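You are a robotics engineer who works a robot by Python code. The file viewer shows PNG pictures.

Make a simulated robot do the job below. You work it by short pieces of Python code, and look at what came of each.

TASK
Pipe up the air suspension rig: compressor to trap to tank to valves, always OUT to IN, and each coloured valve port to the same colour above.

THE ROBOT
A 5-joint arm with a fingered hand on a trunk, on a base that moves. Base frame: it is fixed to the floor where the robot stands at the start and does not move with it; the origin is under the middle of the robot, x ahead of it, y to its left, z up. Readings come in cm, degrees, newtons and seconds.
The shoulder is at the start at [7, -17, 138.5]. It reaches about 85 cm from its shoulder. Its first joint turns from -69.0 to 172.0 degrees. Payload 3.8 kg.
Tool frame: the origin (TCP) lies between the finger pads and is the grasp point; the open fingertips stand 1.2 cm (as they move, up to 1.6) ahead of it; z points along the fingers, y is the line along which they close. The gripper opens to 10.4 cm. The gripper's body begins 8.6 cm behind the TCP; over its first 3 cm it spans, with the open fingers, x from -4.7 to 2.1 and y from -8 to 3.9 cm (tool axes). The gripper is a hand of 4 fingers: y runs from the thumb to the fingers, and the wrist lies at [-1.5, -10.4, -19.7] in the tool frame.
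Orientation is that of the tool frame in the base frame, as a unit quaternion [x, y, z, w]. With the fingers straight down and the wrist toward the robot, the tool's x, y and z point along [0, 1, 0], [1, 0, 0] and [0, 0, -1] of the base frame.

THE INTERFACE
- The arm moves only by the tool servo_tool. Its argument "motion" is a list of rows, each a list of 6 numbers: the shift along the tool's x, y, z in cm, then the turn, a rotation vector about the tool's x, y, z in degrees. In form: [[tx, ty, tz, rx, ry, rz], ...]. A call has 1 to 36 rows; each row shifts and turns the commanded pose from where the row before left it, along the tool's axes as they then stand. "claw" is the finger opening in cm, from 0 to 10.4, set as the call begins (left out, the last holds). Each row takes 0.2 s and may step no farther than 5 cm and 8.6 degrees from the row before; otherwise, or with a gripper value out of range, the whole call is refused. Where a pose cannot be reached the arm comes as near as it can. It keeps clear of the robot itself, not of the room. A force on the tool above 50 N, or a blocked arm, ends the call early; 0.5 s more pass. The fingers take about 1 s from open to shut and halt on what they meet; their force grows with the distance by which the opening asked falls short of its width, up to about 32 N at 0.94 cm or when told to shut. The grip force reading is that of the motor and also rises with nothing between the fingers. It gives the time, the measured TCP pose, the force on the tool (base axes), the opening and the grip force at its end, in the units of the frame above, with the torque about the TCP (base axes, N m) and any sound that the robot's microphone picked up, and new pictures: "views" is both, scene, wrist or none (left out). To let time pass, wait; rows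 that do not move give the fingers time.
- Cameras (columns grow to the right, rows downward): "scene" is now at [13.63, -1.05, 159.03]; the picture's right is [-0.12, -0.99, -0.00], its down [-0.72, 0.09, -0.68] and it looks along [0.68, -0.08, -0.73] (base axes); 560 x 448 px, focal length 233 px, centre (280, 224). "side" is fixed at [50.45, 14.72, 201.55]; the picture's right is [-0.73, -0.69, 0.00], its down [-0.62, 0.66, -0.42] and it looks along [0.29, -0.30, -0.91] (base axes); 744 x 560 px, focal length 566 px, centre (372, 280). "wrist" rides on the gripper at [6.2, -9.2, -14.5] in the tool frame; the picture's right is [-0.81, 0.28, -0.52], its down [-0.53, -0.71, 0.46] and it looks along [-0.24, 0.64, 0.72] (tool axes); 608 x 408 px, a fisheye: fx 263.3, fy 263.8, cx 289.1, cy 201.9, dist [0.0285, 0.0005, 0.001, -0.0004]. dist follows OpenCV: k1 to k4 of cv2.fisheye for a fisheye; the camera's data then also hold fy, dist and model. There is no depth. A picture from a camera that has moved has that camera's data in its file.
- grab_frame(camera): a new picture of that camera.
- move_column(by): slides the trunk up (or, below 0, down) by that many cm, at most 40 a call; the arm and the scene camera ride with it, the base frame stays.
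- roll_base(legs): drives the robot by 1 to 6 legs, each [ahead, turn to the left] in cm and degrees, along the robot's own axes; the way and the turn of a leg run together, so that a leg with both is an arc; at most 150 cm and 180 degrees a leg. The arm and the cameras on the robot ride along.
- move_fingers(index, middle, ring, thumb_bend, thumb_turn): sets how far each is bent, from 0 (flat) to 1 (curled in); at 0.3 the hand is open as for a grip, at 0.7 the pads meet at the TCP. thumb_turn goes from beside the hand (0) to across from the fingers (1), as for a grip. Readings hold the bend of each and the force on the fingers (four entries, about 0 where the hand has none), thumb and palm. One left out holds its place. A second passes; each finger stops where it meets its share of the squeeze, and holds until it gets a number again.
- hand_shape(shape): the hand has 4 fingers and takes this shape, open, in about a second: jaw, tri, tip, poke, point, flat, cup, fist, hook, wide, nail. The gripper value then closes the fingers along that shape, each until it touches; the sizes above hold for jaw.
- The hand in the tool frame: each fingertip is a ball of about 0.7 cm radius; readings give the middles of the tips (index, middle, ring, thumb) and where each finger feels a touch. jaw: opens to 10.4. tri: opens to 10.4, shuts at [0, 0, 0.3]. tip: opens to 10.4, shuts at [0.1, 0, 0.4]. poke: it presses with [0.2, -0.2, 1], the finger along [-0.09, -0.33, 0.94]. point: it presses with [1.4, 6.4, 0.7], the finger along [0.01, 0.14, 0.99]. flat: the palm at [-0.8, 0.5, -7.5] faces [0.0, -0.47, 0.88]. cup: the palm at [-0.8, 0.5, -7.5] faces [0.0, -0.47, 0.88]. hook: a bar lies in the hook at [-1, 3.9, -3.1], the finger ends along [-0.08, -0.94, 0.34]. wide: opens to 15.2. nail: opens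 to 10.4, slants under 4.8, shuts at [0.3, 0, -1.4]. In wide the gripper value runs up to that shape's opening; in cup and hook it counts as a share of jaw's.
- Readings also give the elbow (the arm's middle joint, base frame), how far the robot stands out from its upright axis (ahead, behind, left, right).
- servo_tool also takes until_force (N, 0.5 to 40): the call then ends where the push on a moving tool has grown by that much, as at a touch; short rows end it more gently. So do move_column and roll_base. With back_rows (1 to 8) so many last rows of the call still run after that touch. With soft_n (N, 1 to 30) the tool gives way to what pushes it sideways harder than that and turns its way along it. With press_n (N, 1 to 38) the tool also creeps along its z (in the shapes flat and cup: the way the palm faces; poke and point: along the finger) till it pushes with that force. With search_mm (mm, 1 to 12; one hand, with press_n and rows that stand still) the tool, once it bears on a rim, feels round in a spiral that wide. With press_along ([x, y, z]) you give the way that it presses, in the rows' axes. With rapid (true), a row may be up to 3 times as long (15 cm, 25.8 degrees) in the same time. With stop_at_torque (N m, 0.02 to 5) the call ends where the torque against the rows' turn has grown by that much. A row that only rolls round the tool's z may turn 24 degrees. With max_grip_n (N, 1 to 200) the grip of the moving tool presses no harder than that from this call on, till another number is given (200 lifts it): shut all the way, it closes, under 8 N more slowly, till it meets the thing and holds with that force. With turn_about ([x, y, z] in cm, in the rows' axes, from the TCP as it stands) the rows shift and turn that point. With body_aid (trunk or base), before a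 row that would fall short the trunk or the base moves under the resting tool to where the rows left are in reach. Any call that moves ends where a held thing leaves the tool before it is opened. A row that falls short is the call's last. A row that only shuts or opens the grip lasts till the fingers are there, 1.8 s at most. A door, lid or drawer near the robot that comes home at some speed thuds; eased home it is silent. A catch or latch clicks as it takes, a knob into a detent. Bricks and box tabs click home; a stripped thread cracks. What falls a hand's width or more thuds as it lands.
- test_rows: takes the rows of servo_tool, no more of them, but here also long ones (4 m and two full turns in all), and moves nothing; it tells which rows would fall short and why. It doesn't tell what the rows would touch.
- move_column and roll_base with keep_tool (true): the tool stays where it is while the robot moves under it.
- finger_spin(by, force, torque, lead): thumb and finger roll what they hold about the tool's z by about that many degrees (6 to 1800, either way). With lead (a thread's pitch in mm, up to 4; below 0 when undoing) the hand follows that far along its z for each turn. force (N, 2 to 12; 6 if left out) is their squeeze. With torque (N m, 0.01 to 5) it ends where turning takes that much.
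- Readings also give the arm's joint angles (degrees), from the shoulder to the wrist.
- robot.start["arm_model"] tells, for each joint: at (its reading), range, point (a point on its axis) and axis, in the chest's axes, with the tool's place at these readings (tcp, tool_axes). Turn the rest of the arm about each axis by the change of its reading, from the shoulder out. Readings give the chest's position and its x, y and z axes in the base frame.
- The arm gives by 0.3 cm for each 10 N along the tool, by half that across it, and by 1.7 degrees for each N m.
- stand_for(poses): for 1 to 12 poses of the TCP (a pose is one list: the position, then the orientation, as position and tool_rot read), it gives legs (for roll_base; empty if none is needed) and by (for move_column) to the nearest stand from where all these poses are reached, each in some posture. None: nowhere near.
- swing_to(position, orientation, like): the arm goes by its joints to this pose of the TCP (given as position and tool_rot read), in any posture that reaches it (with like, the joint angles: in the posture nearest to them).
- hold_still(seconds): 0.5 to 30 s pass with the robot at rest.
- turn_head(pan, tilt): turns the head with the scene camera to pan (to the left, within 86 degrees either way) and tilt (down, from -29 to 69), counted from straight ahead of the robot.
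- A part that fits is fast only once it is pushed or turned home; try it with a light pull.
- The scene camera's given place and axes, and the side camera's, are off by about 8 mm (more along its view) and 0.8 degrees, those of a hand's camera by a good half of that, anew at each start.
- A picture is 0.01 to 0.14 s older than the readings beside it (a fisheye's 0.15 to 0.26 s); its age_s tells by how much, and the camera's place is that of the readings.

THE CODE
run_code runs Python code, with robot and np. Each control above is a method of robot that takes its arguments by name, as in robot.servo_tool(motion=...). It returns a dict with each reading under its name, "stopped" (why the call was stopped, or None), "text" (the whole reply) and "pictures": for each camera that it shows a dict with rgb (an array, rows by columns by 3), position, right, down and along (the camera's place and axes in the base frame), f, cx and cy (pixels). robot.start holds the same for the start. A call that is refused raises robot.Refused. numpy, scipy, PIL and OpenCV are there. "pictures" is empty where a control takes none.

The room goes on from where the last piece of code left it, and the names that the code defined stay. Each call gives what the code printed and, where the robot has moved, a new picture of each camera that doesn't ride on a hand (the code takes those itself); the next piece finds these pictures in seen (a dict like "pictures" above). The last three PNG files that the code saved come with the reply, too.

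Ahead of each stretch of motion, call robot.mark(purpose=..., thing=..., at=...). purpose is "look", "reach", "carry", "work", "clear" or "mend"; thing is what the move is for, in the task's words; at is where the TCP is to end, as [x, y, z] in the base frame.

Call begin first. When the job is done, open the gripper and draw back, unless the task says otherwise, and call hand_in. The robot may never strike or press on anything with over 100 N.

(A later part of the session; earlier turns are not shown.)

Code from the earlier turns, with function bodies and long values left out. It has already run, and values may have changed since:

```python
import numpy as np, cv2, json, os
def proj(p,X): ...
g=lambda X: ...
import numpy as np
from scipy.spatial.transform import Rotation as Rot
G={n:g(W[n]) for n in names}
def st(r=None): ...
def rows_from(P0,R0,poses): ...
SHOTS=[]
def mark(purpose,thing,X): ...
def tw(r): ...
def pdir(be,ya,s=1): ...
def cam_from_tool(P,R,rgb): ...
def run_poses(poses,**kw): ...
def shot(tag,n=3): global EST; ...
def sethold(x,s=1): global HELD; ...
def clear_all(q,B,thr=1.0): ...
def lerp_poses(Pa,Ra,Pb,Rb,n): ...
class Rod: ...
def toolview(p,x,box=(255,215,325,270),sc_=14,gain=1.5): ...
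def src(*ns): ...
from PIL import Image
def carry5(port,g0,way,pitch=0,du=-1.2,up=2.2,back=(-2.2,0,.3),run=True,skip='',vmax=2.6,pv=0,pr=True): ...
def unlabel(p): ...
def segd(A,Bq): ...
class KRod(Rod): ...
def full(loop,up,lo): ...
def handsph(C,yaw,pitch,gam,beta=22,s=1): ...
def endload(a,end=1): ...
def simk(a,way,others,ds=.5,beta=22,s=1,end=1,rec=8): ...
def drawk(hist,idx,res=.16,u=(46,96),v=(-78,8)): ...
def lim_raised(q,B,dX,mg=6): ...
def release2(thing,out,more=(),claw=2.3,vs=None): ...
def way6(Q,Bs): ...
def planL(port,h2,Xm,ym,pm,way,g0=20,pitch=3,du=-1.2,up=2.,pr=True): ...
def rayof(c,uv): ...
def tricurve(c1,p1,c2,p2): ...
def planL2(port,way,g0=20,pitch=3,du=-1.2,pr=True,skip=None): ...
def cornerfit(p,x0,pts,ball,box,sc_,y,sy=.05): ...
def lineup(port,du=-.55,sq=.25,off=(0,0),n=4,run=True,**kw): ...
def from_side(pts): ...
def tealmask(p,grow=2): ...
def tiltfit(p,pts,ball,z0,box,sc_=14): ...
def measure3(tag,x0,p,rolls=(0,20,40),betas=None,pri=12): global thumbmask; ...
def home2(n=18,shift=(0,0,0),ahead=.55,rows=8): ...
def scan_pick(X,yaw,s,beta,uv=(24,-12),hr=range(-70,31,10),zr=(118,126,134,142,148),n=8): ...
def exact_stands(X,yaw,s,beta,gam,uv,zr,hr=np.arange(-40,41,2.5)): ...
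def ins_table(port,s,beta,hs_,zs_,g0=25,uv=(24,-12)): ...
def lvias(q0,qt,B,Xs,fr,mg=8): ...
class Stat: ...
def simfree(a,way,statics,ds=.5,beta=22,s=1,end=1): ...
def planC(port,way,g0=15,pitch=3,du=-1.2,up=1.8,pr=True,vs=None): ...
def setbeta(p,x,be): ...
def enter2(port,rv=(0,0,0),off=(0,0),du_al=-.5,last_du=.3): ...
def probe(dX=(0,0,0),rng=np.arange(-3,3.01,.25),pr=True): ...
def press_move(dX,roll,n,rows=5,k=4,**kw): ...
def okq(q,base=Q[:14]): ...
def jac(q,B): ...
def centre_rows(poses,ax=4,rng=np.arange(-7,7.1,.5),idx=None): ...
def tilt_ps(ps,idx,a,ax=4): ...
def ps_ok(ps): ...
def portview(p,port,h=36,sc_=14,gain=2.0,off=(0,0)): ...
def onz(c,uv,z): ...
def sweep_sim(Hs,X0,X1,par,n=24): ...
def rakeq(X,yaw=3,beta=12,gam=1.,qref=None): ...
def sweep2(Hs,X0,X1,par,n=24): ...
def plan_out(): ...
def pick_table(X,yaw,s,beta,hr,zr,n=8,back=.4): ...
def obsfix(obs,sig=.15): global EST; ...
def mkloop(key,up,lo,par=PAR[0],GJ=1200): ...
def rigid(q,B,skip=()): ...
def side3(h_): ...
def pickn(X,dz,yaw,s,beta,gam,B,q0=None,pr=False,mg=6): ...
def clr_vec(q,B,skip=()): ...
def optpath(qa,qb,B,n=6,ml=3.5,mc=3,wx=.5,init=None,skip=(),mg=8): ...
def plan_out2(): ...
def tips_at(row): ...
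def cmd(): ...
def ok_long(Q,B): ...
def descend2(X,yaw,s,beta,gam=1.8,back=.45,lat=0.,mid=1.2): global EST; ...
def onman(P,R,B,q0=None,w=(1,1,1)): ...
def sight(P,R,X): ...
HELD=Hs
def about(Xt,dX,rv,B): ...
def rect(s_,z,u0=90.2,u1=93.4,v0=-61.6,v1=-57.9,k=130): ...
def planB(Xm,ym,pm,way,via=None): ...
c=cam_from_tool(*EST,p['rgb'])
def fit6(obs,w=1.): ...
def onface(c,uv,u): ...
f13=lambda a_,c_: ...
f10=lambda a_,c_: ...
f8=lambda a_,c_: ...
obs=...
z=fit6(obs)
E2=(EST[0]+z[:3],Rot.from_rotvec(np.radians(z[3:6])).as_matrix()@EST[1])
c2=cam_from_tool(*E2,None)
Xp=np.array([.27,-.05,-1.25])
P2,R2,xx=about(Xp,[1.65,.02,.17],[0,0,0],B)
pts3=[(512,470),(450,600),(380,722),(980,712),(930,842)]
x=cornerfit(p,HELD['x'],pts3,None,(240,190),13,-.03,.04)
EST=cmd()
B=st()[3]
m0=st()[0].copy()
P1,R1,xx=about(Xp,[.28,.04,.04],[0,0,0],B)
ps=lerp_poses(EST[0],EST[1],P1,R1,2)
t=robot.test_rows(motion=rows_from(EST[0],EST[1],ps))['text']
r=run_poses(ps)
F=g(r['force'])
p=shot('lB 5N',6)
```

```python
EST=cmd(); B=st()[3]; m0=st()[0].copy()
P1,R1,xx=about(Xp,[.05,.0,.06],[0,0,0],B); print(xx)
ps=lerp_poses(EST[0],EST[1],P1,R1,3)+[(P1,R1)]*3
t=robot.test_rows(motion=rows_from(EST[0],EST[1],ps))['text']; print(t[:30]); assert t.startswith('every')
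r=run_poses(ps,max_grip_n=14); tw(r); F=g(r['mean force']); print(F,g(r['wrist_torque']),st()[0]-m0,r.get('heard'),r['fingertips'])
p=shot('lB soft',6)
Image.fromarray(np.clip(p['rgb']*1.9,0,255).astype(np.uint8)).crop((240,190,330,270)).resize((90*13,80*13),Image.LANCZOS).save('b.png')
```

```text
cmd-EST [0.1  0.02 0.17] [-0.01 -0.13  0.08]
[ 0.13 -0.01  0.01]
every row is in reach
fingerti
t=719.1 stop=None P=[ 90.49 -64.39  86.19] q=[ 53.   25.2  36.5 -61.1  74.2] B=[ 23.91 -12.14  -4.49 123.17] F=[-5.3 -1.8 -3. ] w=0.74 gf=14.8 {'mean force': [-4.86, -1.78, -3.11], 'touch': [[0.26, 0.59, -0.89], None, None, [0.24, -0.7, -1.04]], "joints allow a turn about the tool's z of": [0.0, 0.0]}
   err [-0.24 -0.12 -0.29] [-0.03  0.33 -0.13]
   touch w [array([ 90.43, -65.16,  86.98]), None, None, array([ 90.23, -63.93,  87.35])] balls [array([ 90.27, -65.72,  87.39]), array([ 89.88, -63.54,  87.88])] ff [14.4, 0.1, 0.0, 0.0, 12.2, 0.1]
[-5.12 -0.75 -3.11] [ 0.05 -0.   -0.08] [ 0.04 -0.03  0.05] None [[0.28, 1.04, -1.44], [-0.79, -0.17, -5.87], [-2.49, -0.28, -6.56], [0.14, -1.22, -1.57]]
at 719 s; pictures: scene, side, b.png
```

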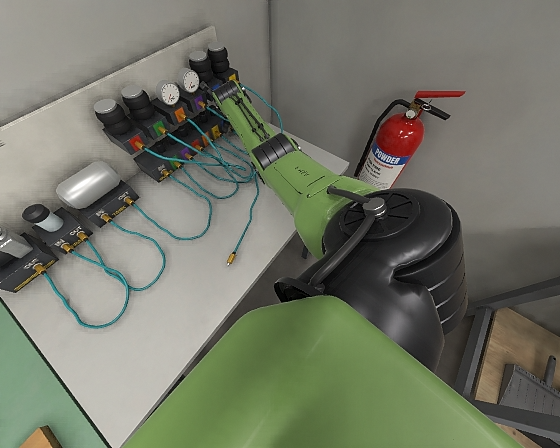

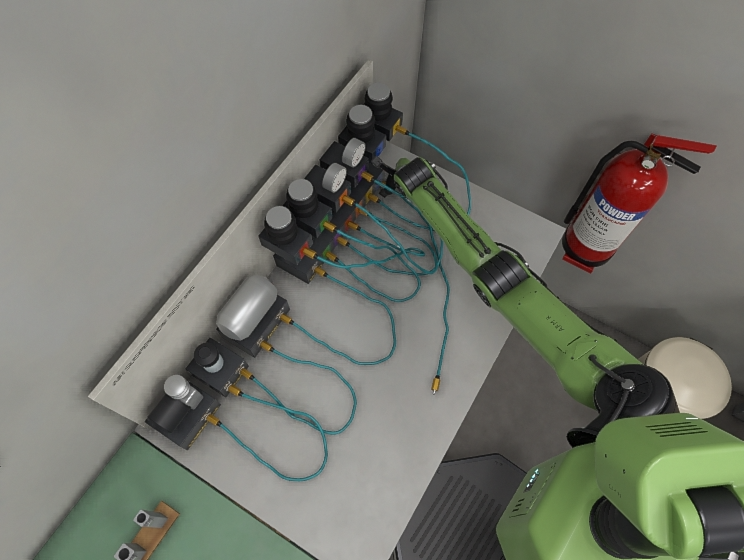

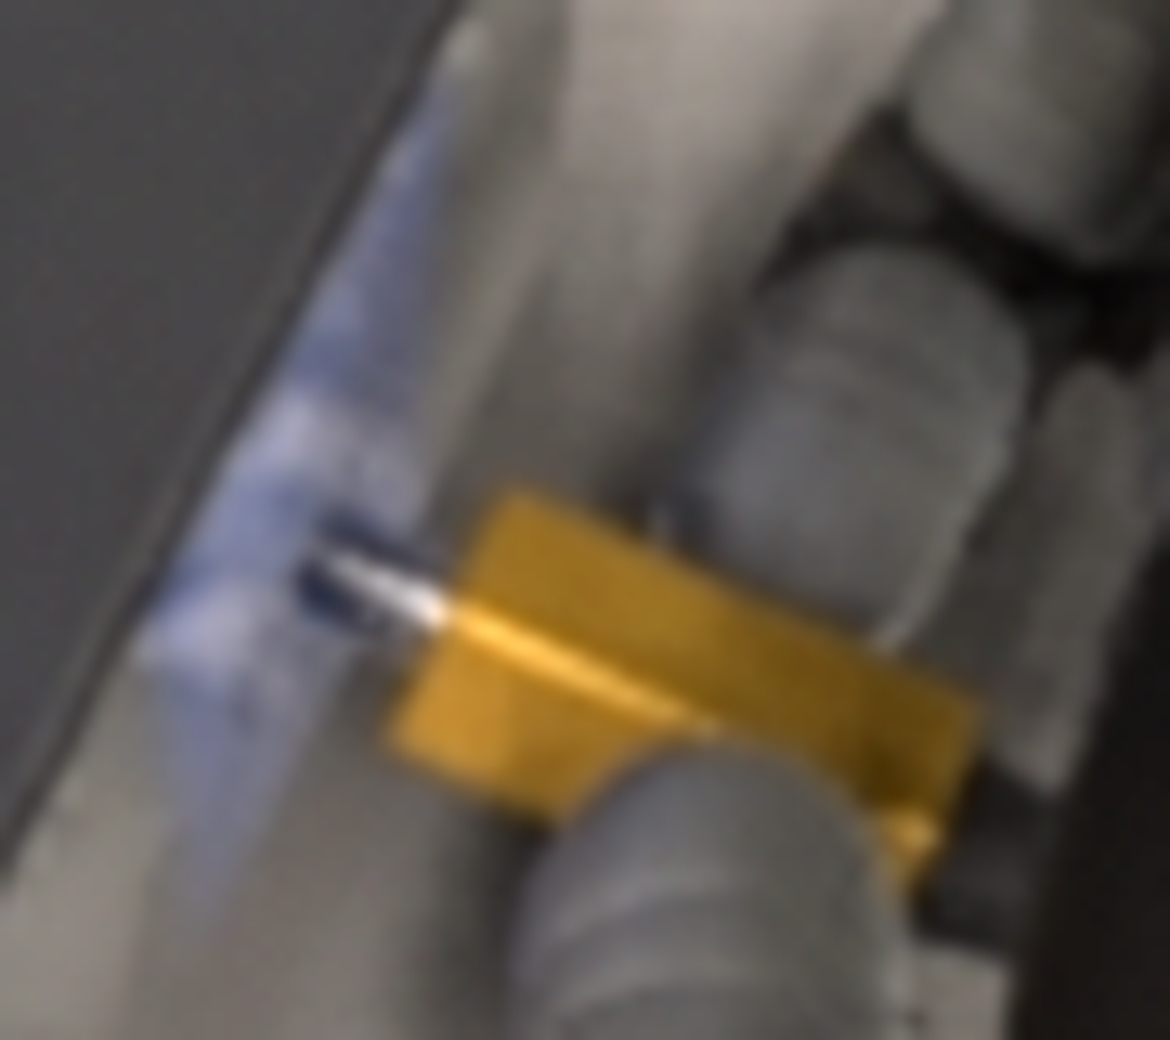

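```python
pf=SHOTS[-4]; print(pf['tag'])
def track(pa,pb,pts,init,win=9):
    ga,gb=[cv2.resize(cv2.cvtColor(np.clip(s_['rgb'],0,255).astype(np.uint8),cv2.COLOR_RGB2GRAY),None,fx=3,fy=3,interpolation=cv2.INTER_CUBIC) for s_ in (pa,pb)]
    o_,ok,_=cv2.calcOpticalFlowPyrLK(ga,gb,np.float32(pts)*3,np.float32(init)*3,winSize=(win*3+1,)*2,maxLevel=1,flags=cv2.OPTFLOW_USE_INITIAL_FLOW); return o_/3
Image.fromarray(np.clip(p['rgb']*1.4,0,255).astype(np.uint8)).resize((1216,816),Image.LANCZOS).save('c.png')
Image.fromarray(np.clip(p['rgb']*1.5,0,255).astype(np.uint8)).crop((200,0,330,100)).resize((1300,1000),Image.LANCZOS).save('a.png')
Image.fromarray(np.clip(p['rgb']*1.5,0,255).astype(np.uint8)).crop((150,260,280,408)).resize((1040,1184),Image.LANCZOS).save('b.png')
```

```text
lB front
at 719 s; pictures: c.png, a.png, b.png
```

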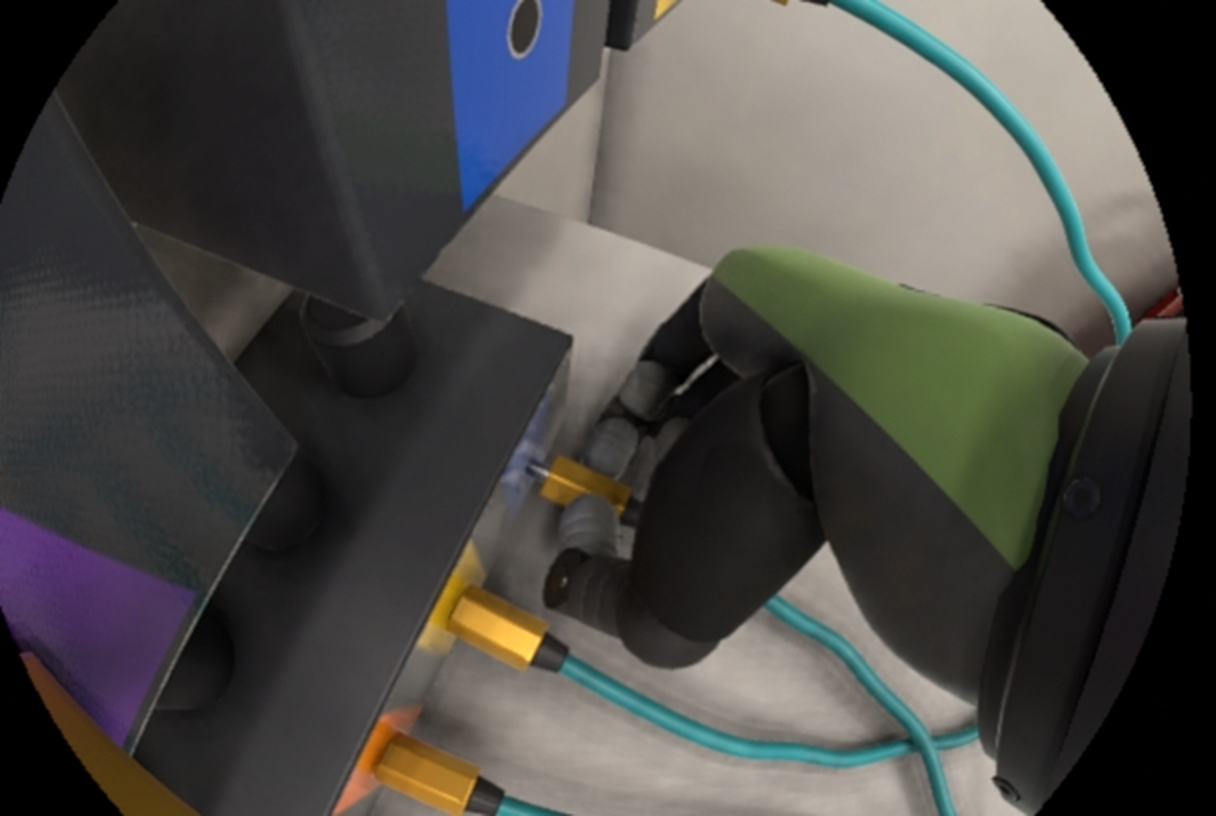

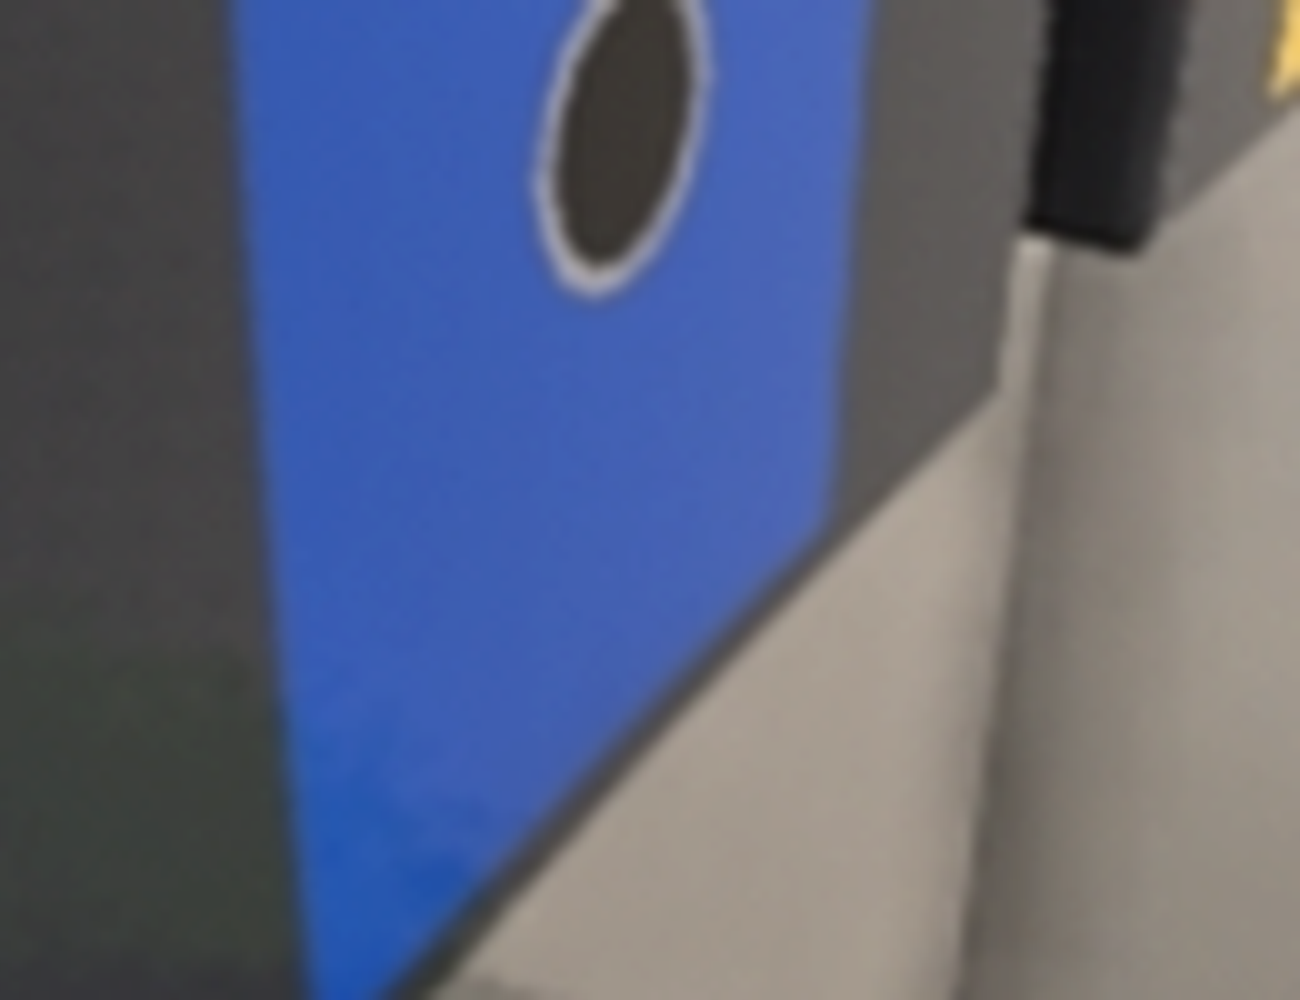

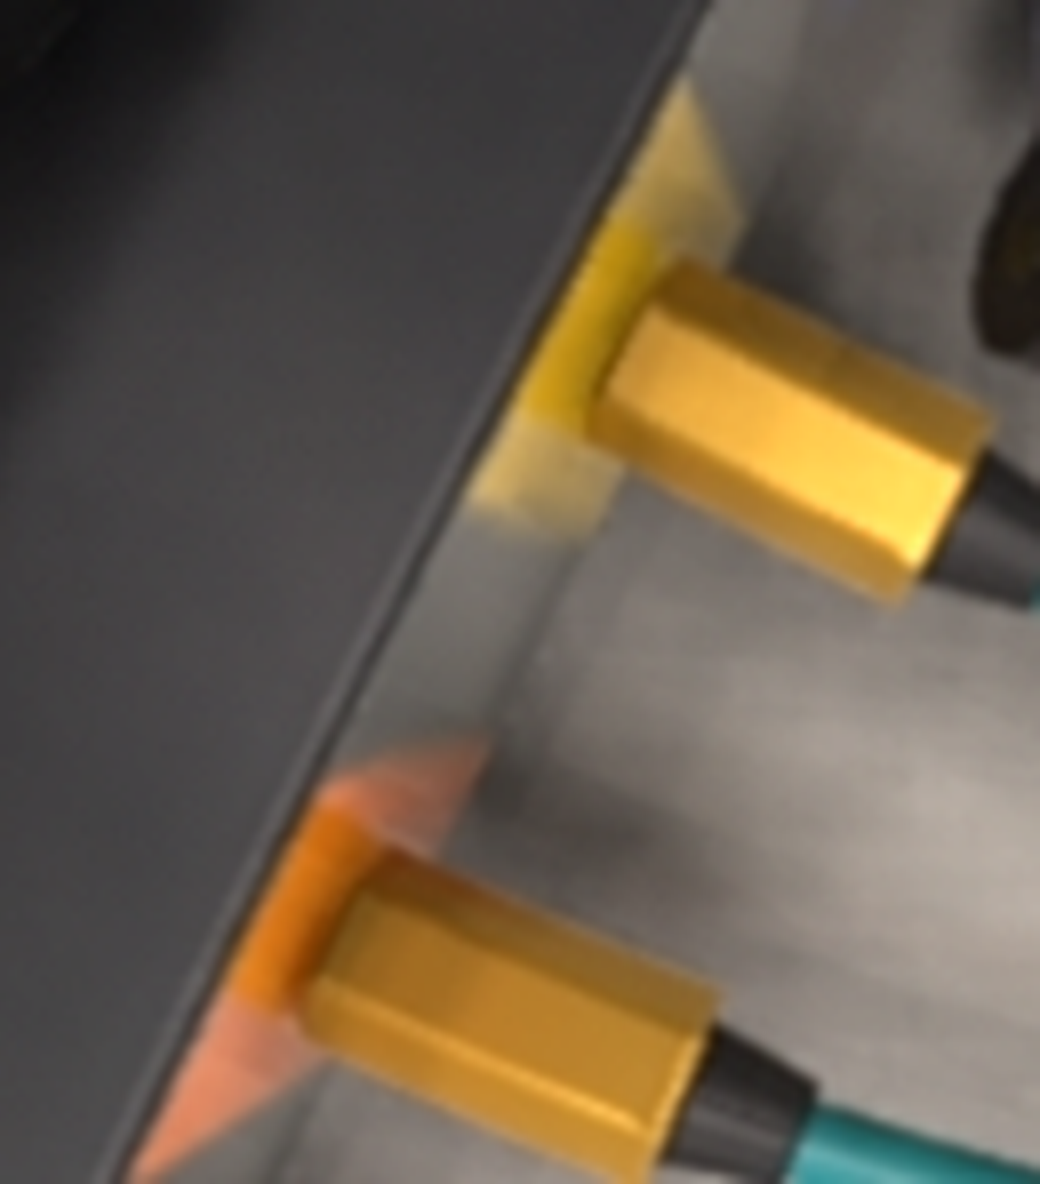

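```python
f13=lambda a_,c_:np.array([a_,c_])/13+(240,190); f10=lambda a_,c_:np.array([a_,c_])/10+(200,0)
obs=[(G['uB'],f10(626,122)),(G['uB']+[0,1.4,-1.7],np.array([464,213])/2),(G['uB']+[0,-1.4,-1.7],f10(828,525)),(G['uP']+[0,-1.4,-1.7],np.array([197,593])/2),(G['uP']+[0,1.4,-1.7],np.array([122,748])/2),
 (G['lB']+[0,1.42,2.2],f13(128,655)),(G['lB']+[0,1.42,-2.22],f13(207,940)),(G['lB'],f13(315,555)),
 (G['lY']+[0,1.42,2.2],f8(468,500)),(G['lY']+[0,-1.42,2.2],f8(685,68)),(G['lY']+[0,-1.42,-2.22],f8(752,218)),(G['lO']+[0,-1.42,2.2],f8(322,788)),(G['lO']+[0,-1.42,-2.22],f8(495,735))]
obs.pop(4)
EST=st()[:2]; z=fit6(obs)
E3=(EST[0]+z[:3],Rot.from_rotvec(np.radians(z[3:6])).as_matrix()@EST[1]); c2=cam_from_tool(*E3,None); print([(uv-proj(c2,X)).round(1).tolist() for X,uv in obs])
print('hand moved since front',E3[0]-E2[0])
pts3=[(517,483),(452,612),(388,742),(988,712),(932,845)]
for b0 in (15,22,28):
    x=cornerfit(p,np.r_[.52,-.03,-1.1,b0,4,0],pts3,None,(240,190),13,-.03,.04); d=E3[1]@pdir(x[3],x[4],1); C=E3[0]+E3[1]@x[:3]; print('dir',d,'C-port',C-G['lB'],'S-port',C+d*1.94-G['lB'])
uv=proj(c2,np.array([G['lB']-[.7,0,0],G['lB']-[3.1,0,0]])); print(np.degrees(np.arctan2(*(uv[1]-uv[0])[::-1])))
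```

```text
[ 0.09  0.21  0.02 -0.    0.17  0.21 -0.  ] 9.0 [0.03 0.02 0.04 0.18 0.16 0.23 0.01]
[[1.3, 0.7], [1.5, -0.2], [-0.3, 0.7], [0.0, 0.2], [-1.4, 1.0], [1.3, -1.3], [0.4, 0.2], [-0.1, -0.7], [-0.6, -1.5], [0.5, 0.1], [-2.2, 2.0], [0.4, -0.2]]
hand moved since front [ 1.28 -0.09  0.17]
   cornerfit [ 0.44 -0.02 -1.04 17.03  4.07 -3.46] cost 1.2 sd [0.03 0.04 0.06 1.82 1.32 2.18]
dir [0.99 0.   0.11] C-port [-1.87 -0.07 -0.28] S-port [ 0.06 -0.07 -0.06]
   cornerfit [ 0.44 -0.02 -1.04 17.03  4.07 56.54] cost 1.2 sd [0.03 0.04 0.06 1.82 1.32 2.18]
dir [0.99 0.   0.11] C-port [-1.87 -0.07 -0.28] S-port [ 0.06 -0.07 -0.06]
   cornerfit [ 0.44 -0.02 -1.04 17.03  4.07 -3.46] cost 1.2 sd [0.03 0.04 0.06 1.82 1.32 2.18]
dir [0.99 0.   0.11] C-port [-1.87 -0.07 -0.28] S-port [ 0.06 -0.07 -0.06]
23.449299156125885
at 719 s; pictures: none, as the robot has not moved
```

```python
sethold(x,1); EST=cmd(); B=st()[3]; m0=st()[0].copy()
P1,R1,xx=about(Xp,[.62,.13,.08],[0,0,0],B); print(xx)
ps=[(EST[0],EST[1])]*2+lerp_poses(EST[0],EST[1],P1,R1,4)+[(P1,R1)]*2
t=robot.test_rows(motion=rows_from(EST[0],EST[1],ps))['text']; print(t[:30]); assert t.startswith('every')
r=run_poses(ps,max_grip_n=200); tw(r); F=g(r['mean force']); print(F,g(r['wrist_torque']),st()[0]-m0,r.get('heard'),r['fingertips'])
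p=shot('lB 11N',6)
Image.fromarray(np.clip(p['rgb']*1.9,0,255).astype(np.uint8)).crop((240,190,330,270)).resize((90*13,80*13),Image.LANCZOS).save('b.png')
```

```text
cmd-EST [0.31 0.09 0.25] [ 0.03 -0.36  0.14]
[ 1.09 -0.08  0.08]
every row is in reach
fingerti
t=720.8 stop=None P=[ 90.87 -64.31  86.22] q=[ 55.8  24.9  31.2 -58.9  73.8] B=[ 23.74 -12.02  -4.53 123.28] F=[-15.2  -0.6  -2.9] w=0.7 gf=32.2 {'mean force': [-14.26, -2.95, -2.3], 'touch': [[0.09, 0.54, -0.96], None, None, [0.11, -0.69, -1.04]], "joints allow a turn about the tool's z of": [0.0, 0.0]}
   err [-0.56 -0.15 -0.3 ] [-0.25  0.31 -0.51]
   touch w [array([ 90.61, -65.05,  87.  ]), None, None, array([ 90.49, -63.87,  87.33])] balls [array([ 90.69, -65.6 ,  87.33]), array([ 90.2 , -63.6 ,  87.71])] ff [32.5, 0.1, 0.0, 0.0, 32.1, 0.0]
[-14.56   0.03  -2.3 ] [-0.   -0.11 -0.03] [0.38 0.09 0.03] None [[0.31, 1.01, -1.35], [-0.79, -0.37, -5.89], [-2.5, -0.51, -6.54], [0.0, -1.06, -1.43]]
at 721 s; pictures: scene, side, b.png
```

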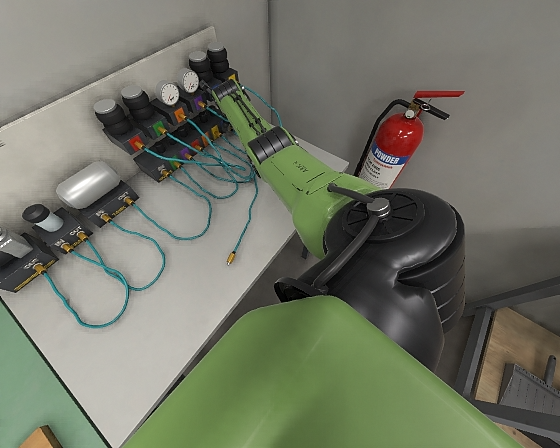

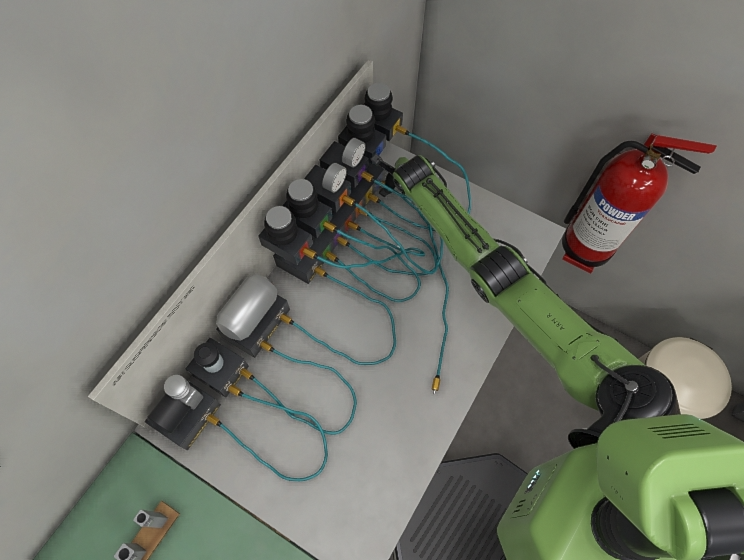

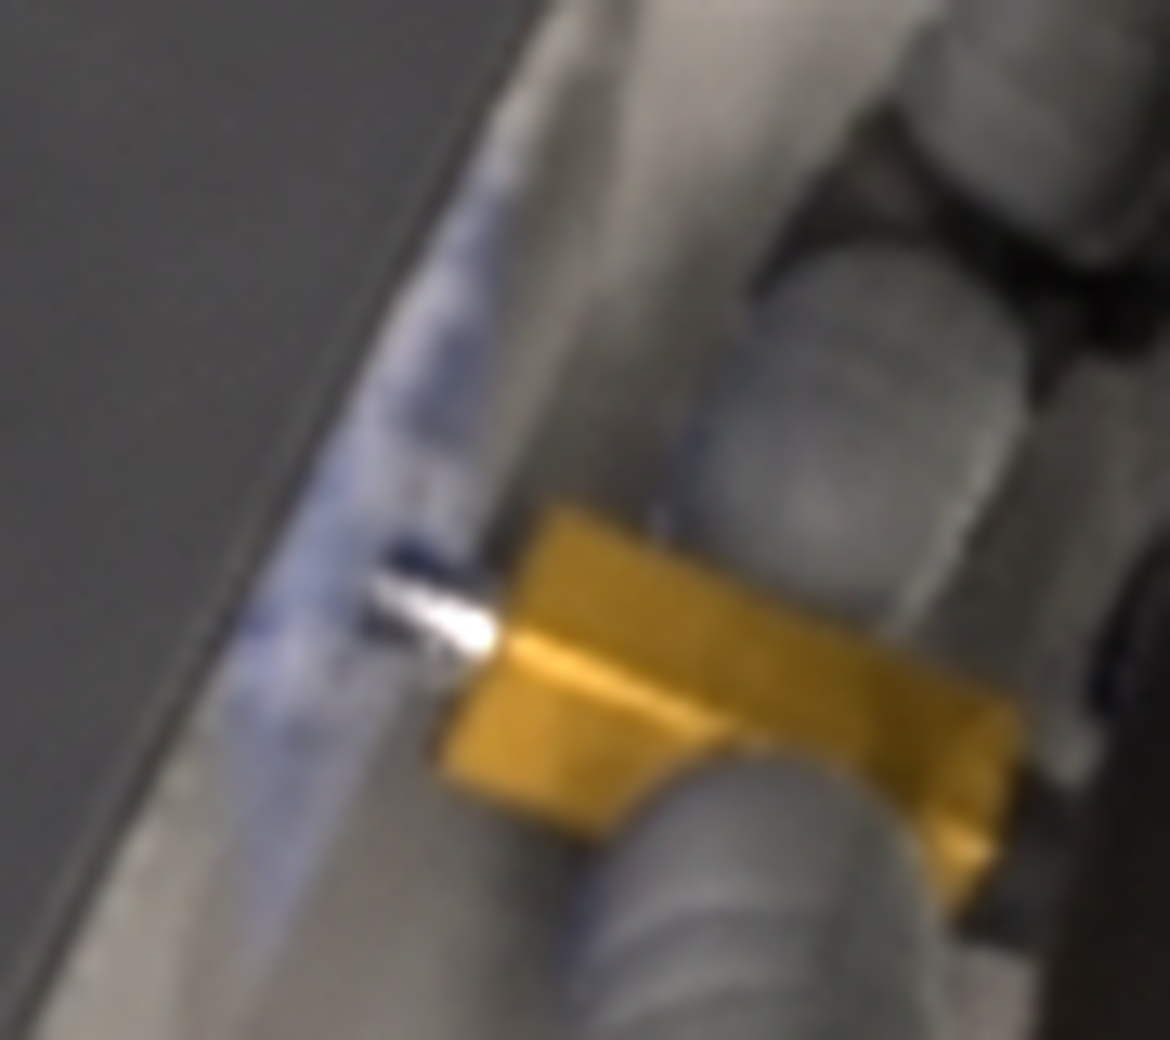

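```python
pts3=[(563,500),(503,632),(440,770),(1032,712),(995,855),(950,922)]
for b0 in (10,22,28):
    x=cornerfit(p,np.r_[.35,-.03,-1.1,b0,2,0],pts3,None,(240,190),13,-.05,.04); d=EST[1]@pdir(x[3],x[4],1); C=EST[0]+[.09,.21,.02]+EST[1]@x[:3]; print('dir',d,'C-port',C-G['lB'],'S-port',C+d*1.94-G['lB'])
x=cornerfit(p,np.r_[.35,-.03,-1.1,15,2,0],pts3,None,(240,190),13,-.05,.04)
Image.fromarray(toolview(p,x,box=(240,190,330,270),sc_=13,gain=1.9)).save('a.png')
print(clear_all(st()[2],st()[3],1.5),np.degrees(np.arcsin(EST[1][0,2])))
```

```text
cornerfit [  0.37  -0.03  -1.37  11.91  -3.66 -11.04] cost 16.6 sd [0.04 0.04 0.08 2.2  1.52 3.53]
dir [0.97 0.1  0.23] C-port [-1.66 -0.06  0.02] S-port [0.22 0.14 0.47]
   cornerfit [ 0.26 -0.05 -1.28 23.1   1.8  48.18] cost 6.6 sd [0.03 0.04 0.06 1.5  1.06 1.8 ]
dir [1.   0.05 0.02] C-port [-1.72 -0.02 -0.11] S-port [ 0.21  0.08 -0.06]
   cornerfit [ 0.26 -0.05 -1.28 23.1   1.8  48.18] cost 6.6 sd [0.03 0.04 0.06 1.5  1.06 1.8 ]
dir [1.   0.05 0.02] C-port [-1.72 -0.02 -0.11] S-port [ 0.21  0.08 -0.06]
   cornerfit [  0.37  -0.03  -1.37  11.91  -3.66 -11.04] cost 16.6 sd [0.04 0.04 0.08 2.2  1.52 3.53]
[(2, 9, 0.83), (17, 13, 0.72)] 23.7322656630952
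at 721 s; pictures: a.png
```

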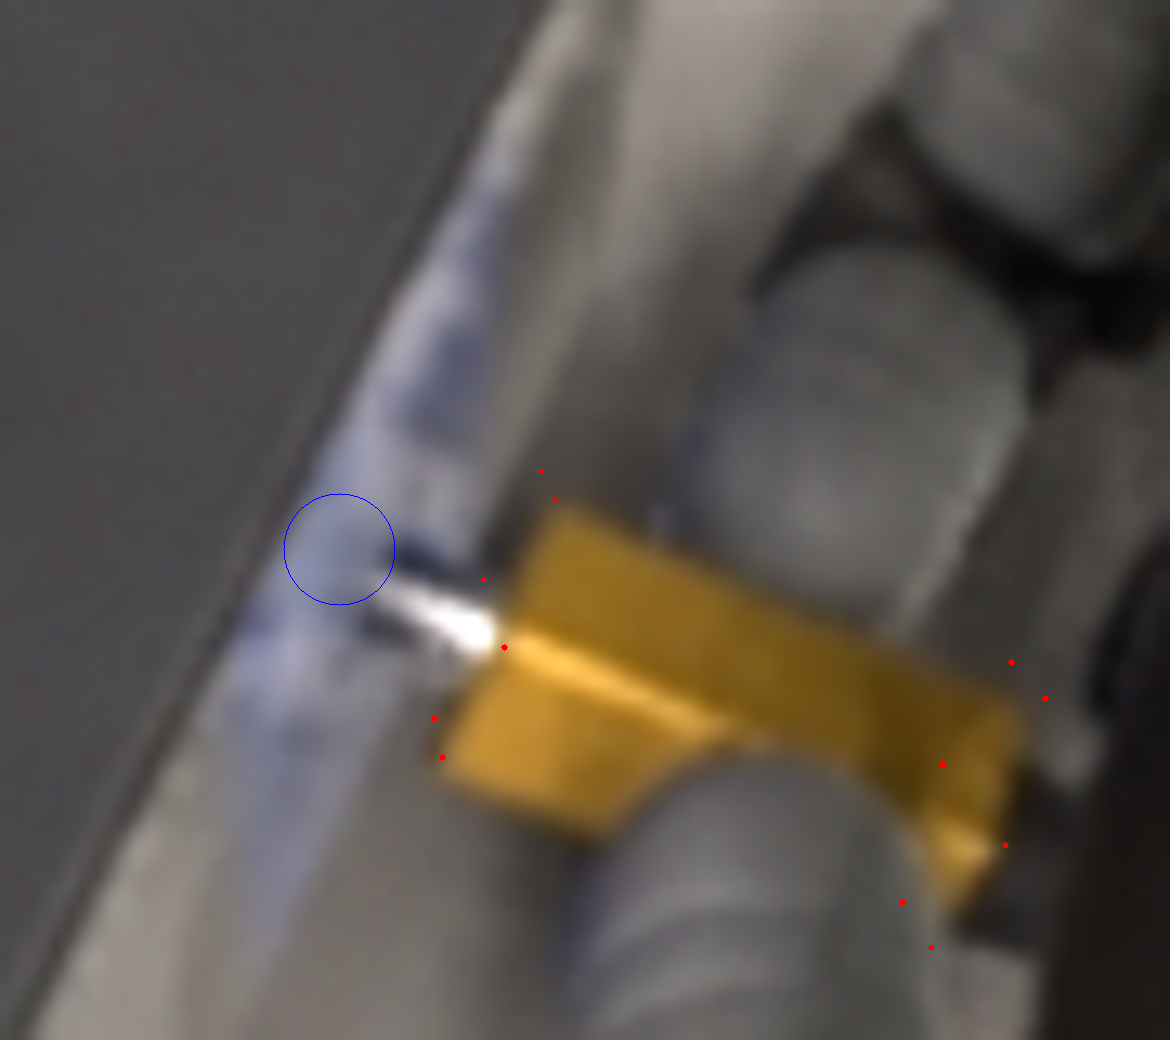

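```python
for b0 in (14,20):
    x=cornerfit(p,np.r_[.3,-.03,-1.1,b0,2,0],pts3[:5],None,(240,190),13,-.05,.04); d=EST[1]@pdir(x[3],x[4],1); C=EST[0]+[.09,.21,.02]+EST[1]@x[:3]; print('dir',d,'C-port',C-G['lB'],'S-port',C+d*1.94-G['lB'])
Image.fromarray(toolview(p,x,box=(240,190,330,270),sc_=13,gain=1.9)).save('a.png')
ims=[]
for s_ in [q_ for q_ in SHOTS if q_['tag'] in ('R9 shut','lB front','lB soft','lB 11N')]:
    a_=s_['rgb'].astype(float); gain=1.1 if s_['tag']=='R9 shut' else 2.2
    im=np.array(Image.fromarray(np.clip(a_*gain,0,255).astype(np.uint8)).crop((255,215,325,265)).resize((700,500),Image.LANCZOS)); cv2.putText(im,s_['tag'],(5,20),0,.7,(255,255,255),2); ims.append(im)
Image.fromarray(np.vstack([np.hstack(ims[:2]),np.hstack(ims[2:])])).save('b.png')
```

```text
cornerfit [ 0.23 -0.05 -1.25 19.27  3.47 54.67] cost 1.8 sd [0.04 0.04 0.06 2.12 1.28 2.41]
dir [1.   0.01 0.08] C-port [-1.74 -0.01 -0.14] S-port [0.19 0.01 0.02]
   cornerfit [ 0.24 -0.06 -1.24 19.72  3.03 53.7 ] cost 1.6 sd [0.03 0.04 0.06 1.77 1.08 1.9 ]
dir [1.   0.02 0.08] C-port [-1.73  0.   -0.14] S-port [0.2  0.04 0.01]
at 721 s; pictures: a.png, b.png
```

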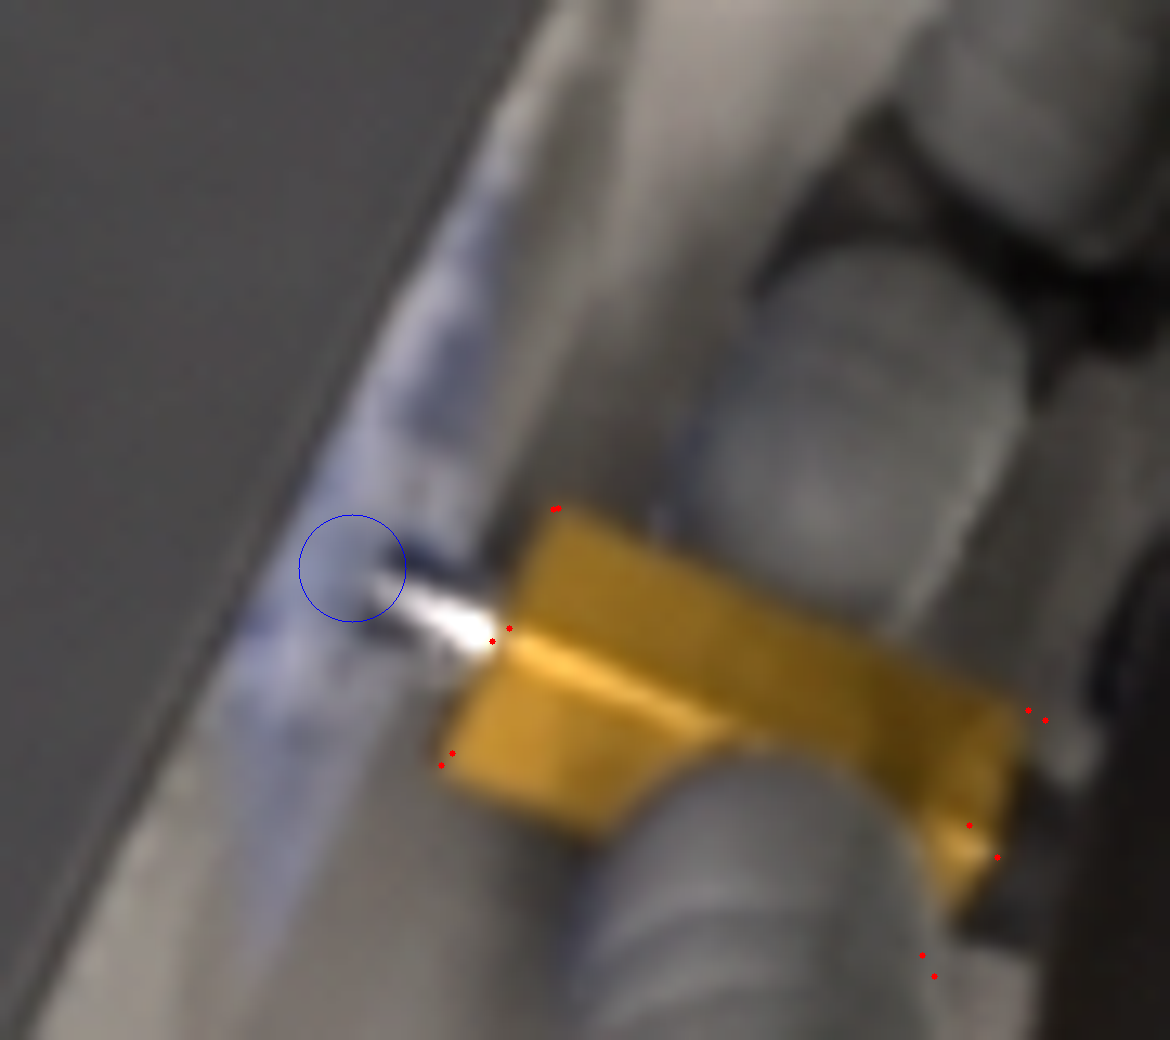

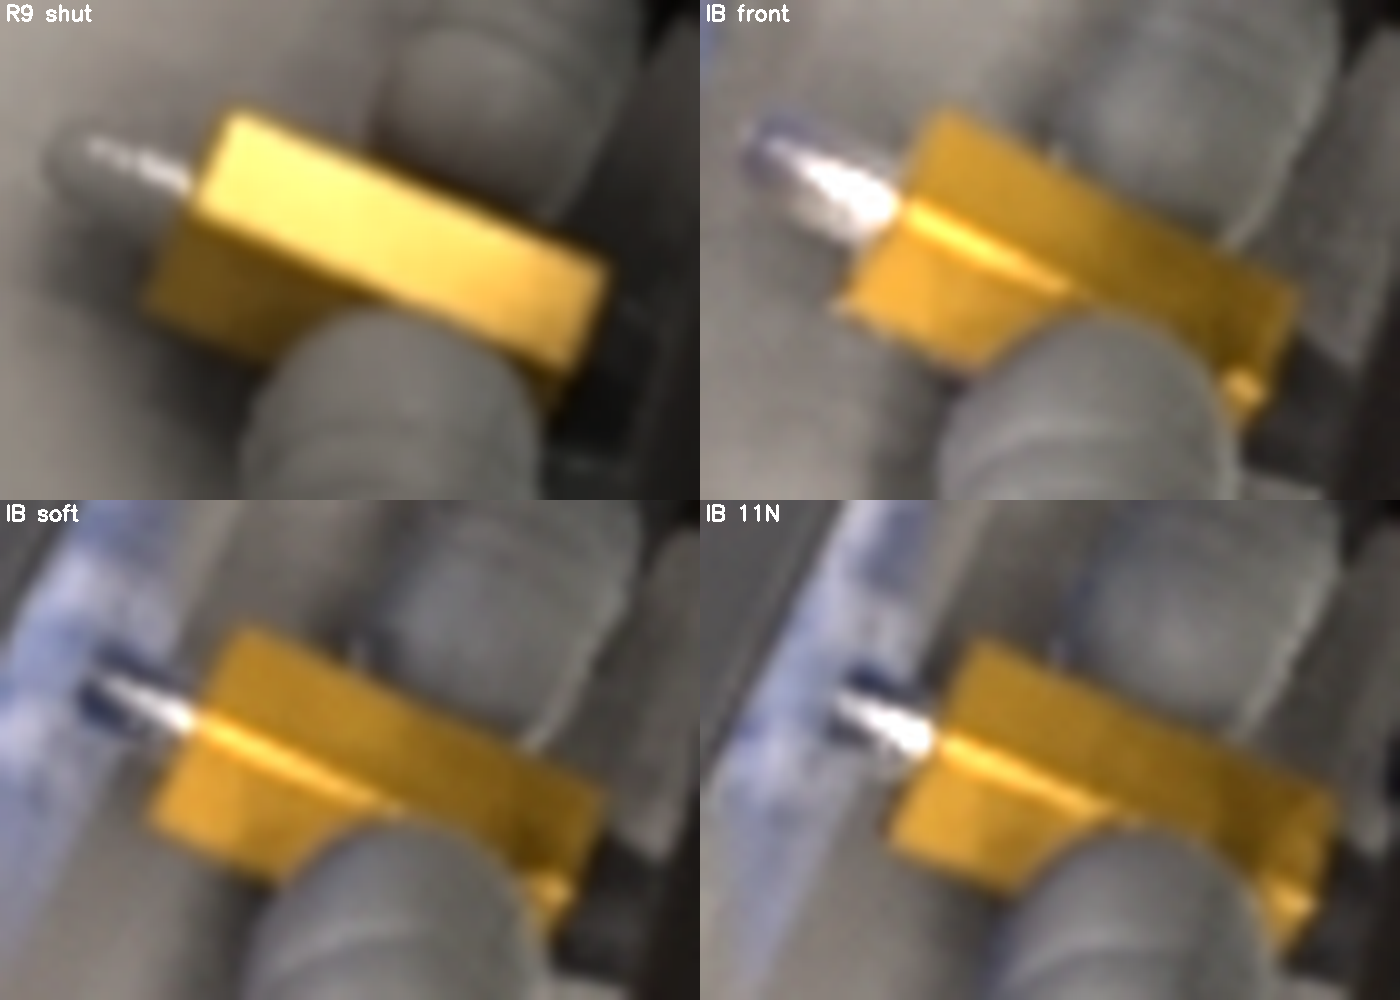

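```python
sethold(x,1); mark('mend','last hose plug, tilted in the blue valve port',[90.6,-64.3,86.5])
EST=cmd(); B=st()[3]; m0=st()[0].copy(); Xp=np.array([.2,-.05,-1.25])
P1,R1,xx=about(Xp,[-.46,-.09,0],[0,0,0],B); print(xx)
ps=lerp_poses(EST[0],EST[1],P1,R1,3)
r=run_poses(ps); F=g(r['force']); print(F); assert -9<F[0]<-2
EST=cmd(); B=st()[3]
P1,R1,xx=about(Xp,[.0,0,.16],[0,-1.0,0],B); print(xx)
ps=[(EST[0],EST[1])]+lerp_poses(EST[0],EST[1],P1,R1,4)+[(P1,R1)]*2
t=robot.test_rows(motion=rows_from(EST[0],EST[1],ps))['text']; print(t[:30]); assert t.startswith('every')
r=run_poses(ps,max_grip_n=13); tw(r); F=g(r['mean force']); print(F,g(r['wrist_torque']),st()[0]-m0,r.get('heard'),r['fingertips'])
p=shot('lB level',6)
Image.fromarray(np.clip(p['rgb']*1.9,0,255).astype(np.uint8)).crop((240,190,330,270)).resize((90*13,80*13),Image.LANCZOS).save('b.png')
```

```text
cmd-EST [0.46 0.1  0.29] [ 0.21 -0.28  0.45]
[-0.54  0.04 -0.04]
t=721.8 stop=None P=[ 90.82 -64.29  86.25] q=[ 54.6  25.   33.7 -60.1  74. ] B=[ 23.95 -12.09  -4.46 123.08] F=[-6.  -1.2 -3.1] w=0.72 gf=32.4 {'touch': [[0.29, 0.51, -0.84], None, None, [0.06, -0.74, -1.07]], "joints allow a turn about the tool's z of": [0.0, 0.0]}
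   err [-0.08  0.   -0.27] [ 0.04  0.26 -0.4 ]
[-5.97 -1.2  -3.1 ]
   cmd-EST [ 0.06 -0.04  0.07] [-0.01 -0.08  0.15]
[-1.09  0.06 -0.08]
every row is in reach
fingerti
t=723.3 stop=None P=[ 90.64 -64.38  86.29] q=[ 52.3  25.2  37.7 -60.8  74.6] B=[ 24.   -12.1   -4.49 123.08] F=[-4.9 -0.7 -4.4] w=0.72 gf=12.9 {'mean force': [-4.03, -1.84, -4.06], 'touch': [[0.67, 0.55, -0.69], None, None, [0.37, -0.67, -1.06]], "joints allow a turn about the tool's z of": [0.0, 0.0]}
   err [-0.31 -0.03 -0.37] [ 0.1   0.41 -0.18]
   touch w [array([ 91.01, -65.06,  87.08]), None, None, array([ 90.47, -63.95,  87.51])] balls [array([ 90.67, -65.69,  87.37]), array([ 90.21, -63.48,  87.96])] ff [16.1, 0.0, 0.0, 0.0, 12.7, 0.0]
[-4.32 -0.98 -4.06] [-0.    0.03 -0.06] [-0.23 -0.07  0.07] None [[0.48, 1.08, -1.21], [-0.81, -0.18, -5.87], [-2.5, -0.51, -6.54], [0.33, -1.23, -1.47]]
at 723 s; pictures: scene, side, b.png
```

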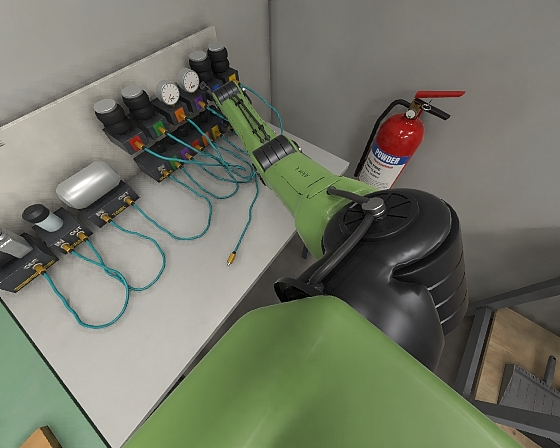

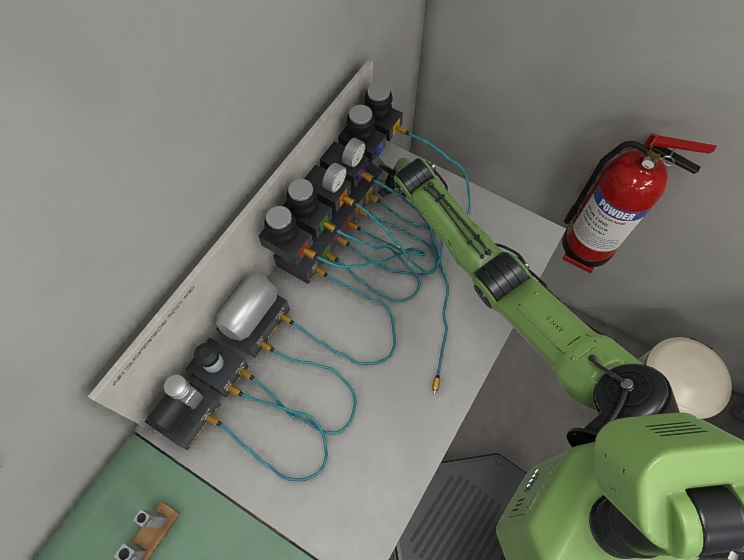

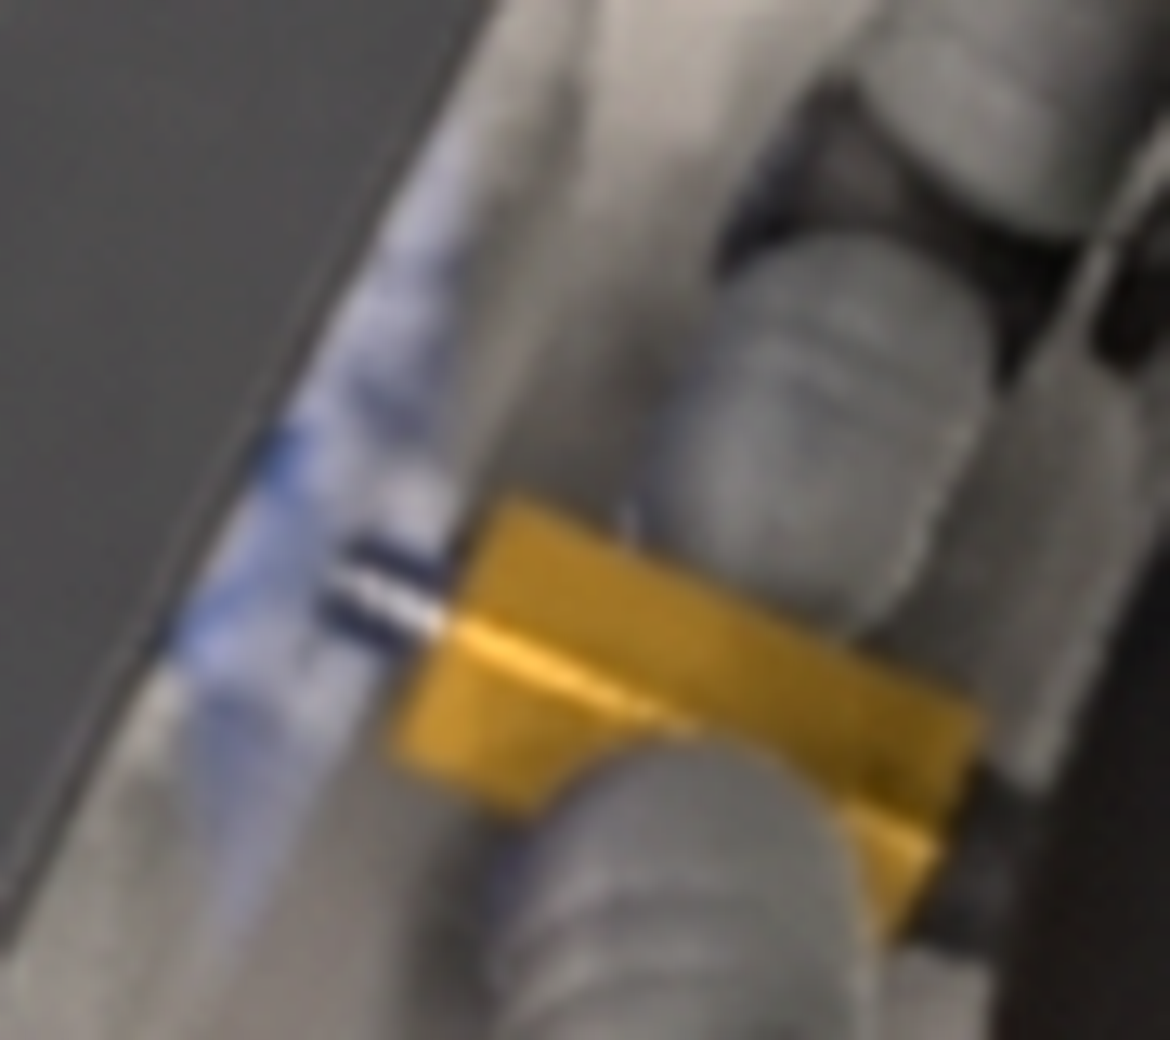

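```python
pts3=[(512,492),(448,622),(390,752),(992,715),(940,858)]
for b0 in (14,20,26):
    x=cornerfit(p,np.r_[.4,-.03,-1.0,b0,2,0],pts3,None,(240,190),13,-.05,.04); d=EST[1]@pdir(x[3],x[4],1); C=EST[0]+[.09,.21,.02]+EST[1]@x[:3]; print('dir',d,'C-port',C-G['lB'],'S-port',C+d*1.94-G['lB'])
Image.fromarray(toolview(p,x,box=(240,190,330,270),sc_=13,gain=1.9)).save('a.png')
print(clear_all(st()[2],st()[3],1.5),np.degrees(np.arcsin(EST[1][0,2])))
```

```text
cornerfit [ 0.43 -0.05 -1.08 17.23  3.22 -6.51] cost 0.6 sd [0.03 0.04 0.07 2.36 1.4  2.48]
dir [0.99 0.01 0.13] C-port [-1.74 -0.04 -0.12] S-port [ 0.18 -0.01  0.14]
   cornerfit [ 0.43 -0.05 -1.08 17.23  3.22 53.49] cost 0.6 sd [0.03 0.04 0.07 2.36 1.4  2.48]
dir [0.99 0.01 0.13] C-port [-1.74 -0.04 -0.12] S-port [ 0.18 -0.01  0.14]
   cornerfit [ 0.42 -0.05 -1.04 16.15  2.7  56.69] cost 1.0 sd [0.03 0.04 0.06 1.87 1.34 2.18]
dir [0.99 0.02 0.15] C-port [-1.73 -0.03 -0.16] S-port [0.18 0.01 0.14]
[(2, 9, 0.87), (17, 13, 1.06)] 24.400518787988545
at 723 s; pictures: a.png
```

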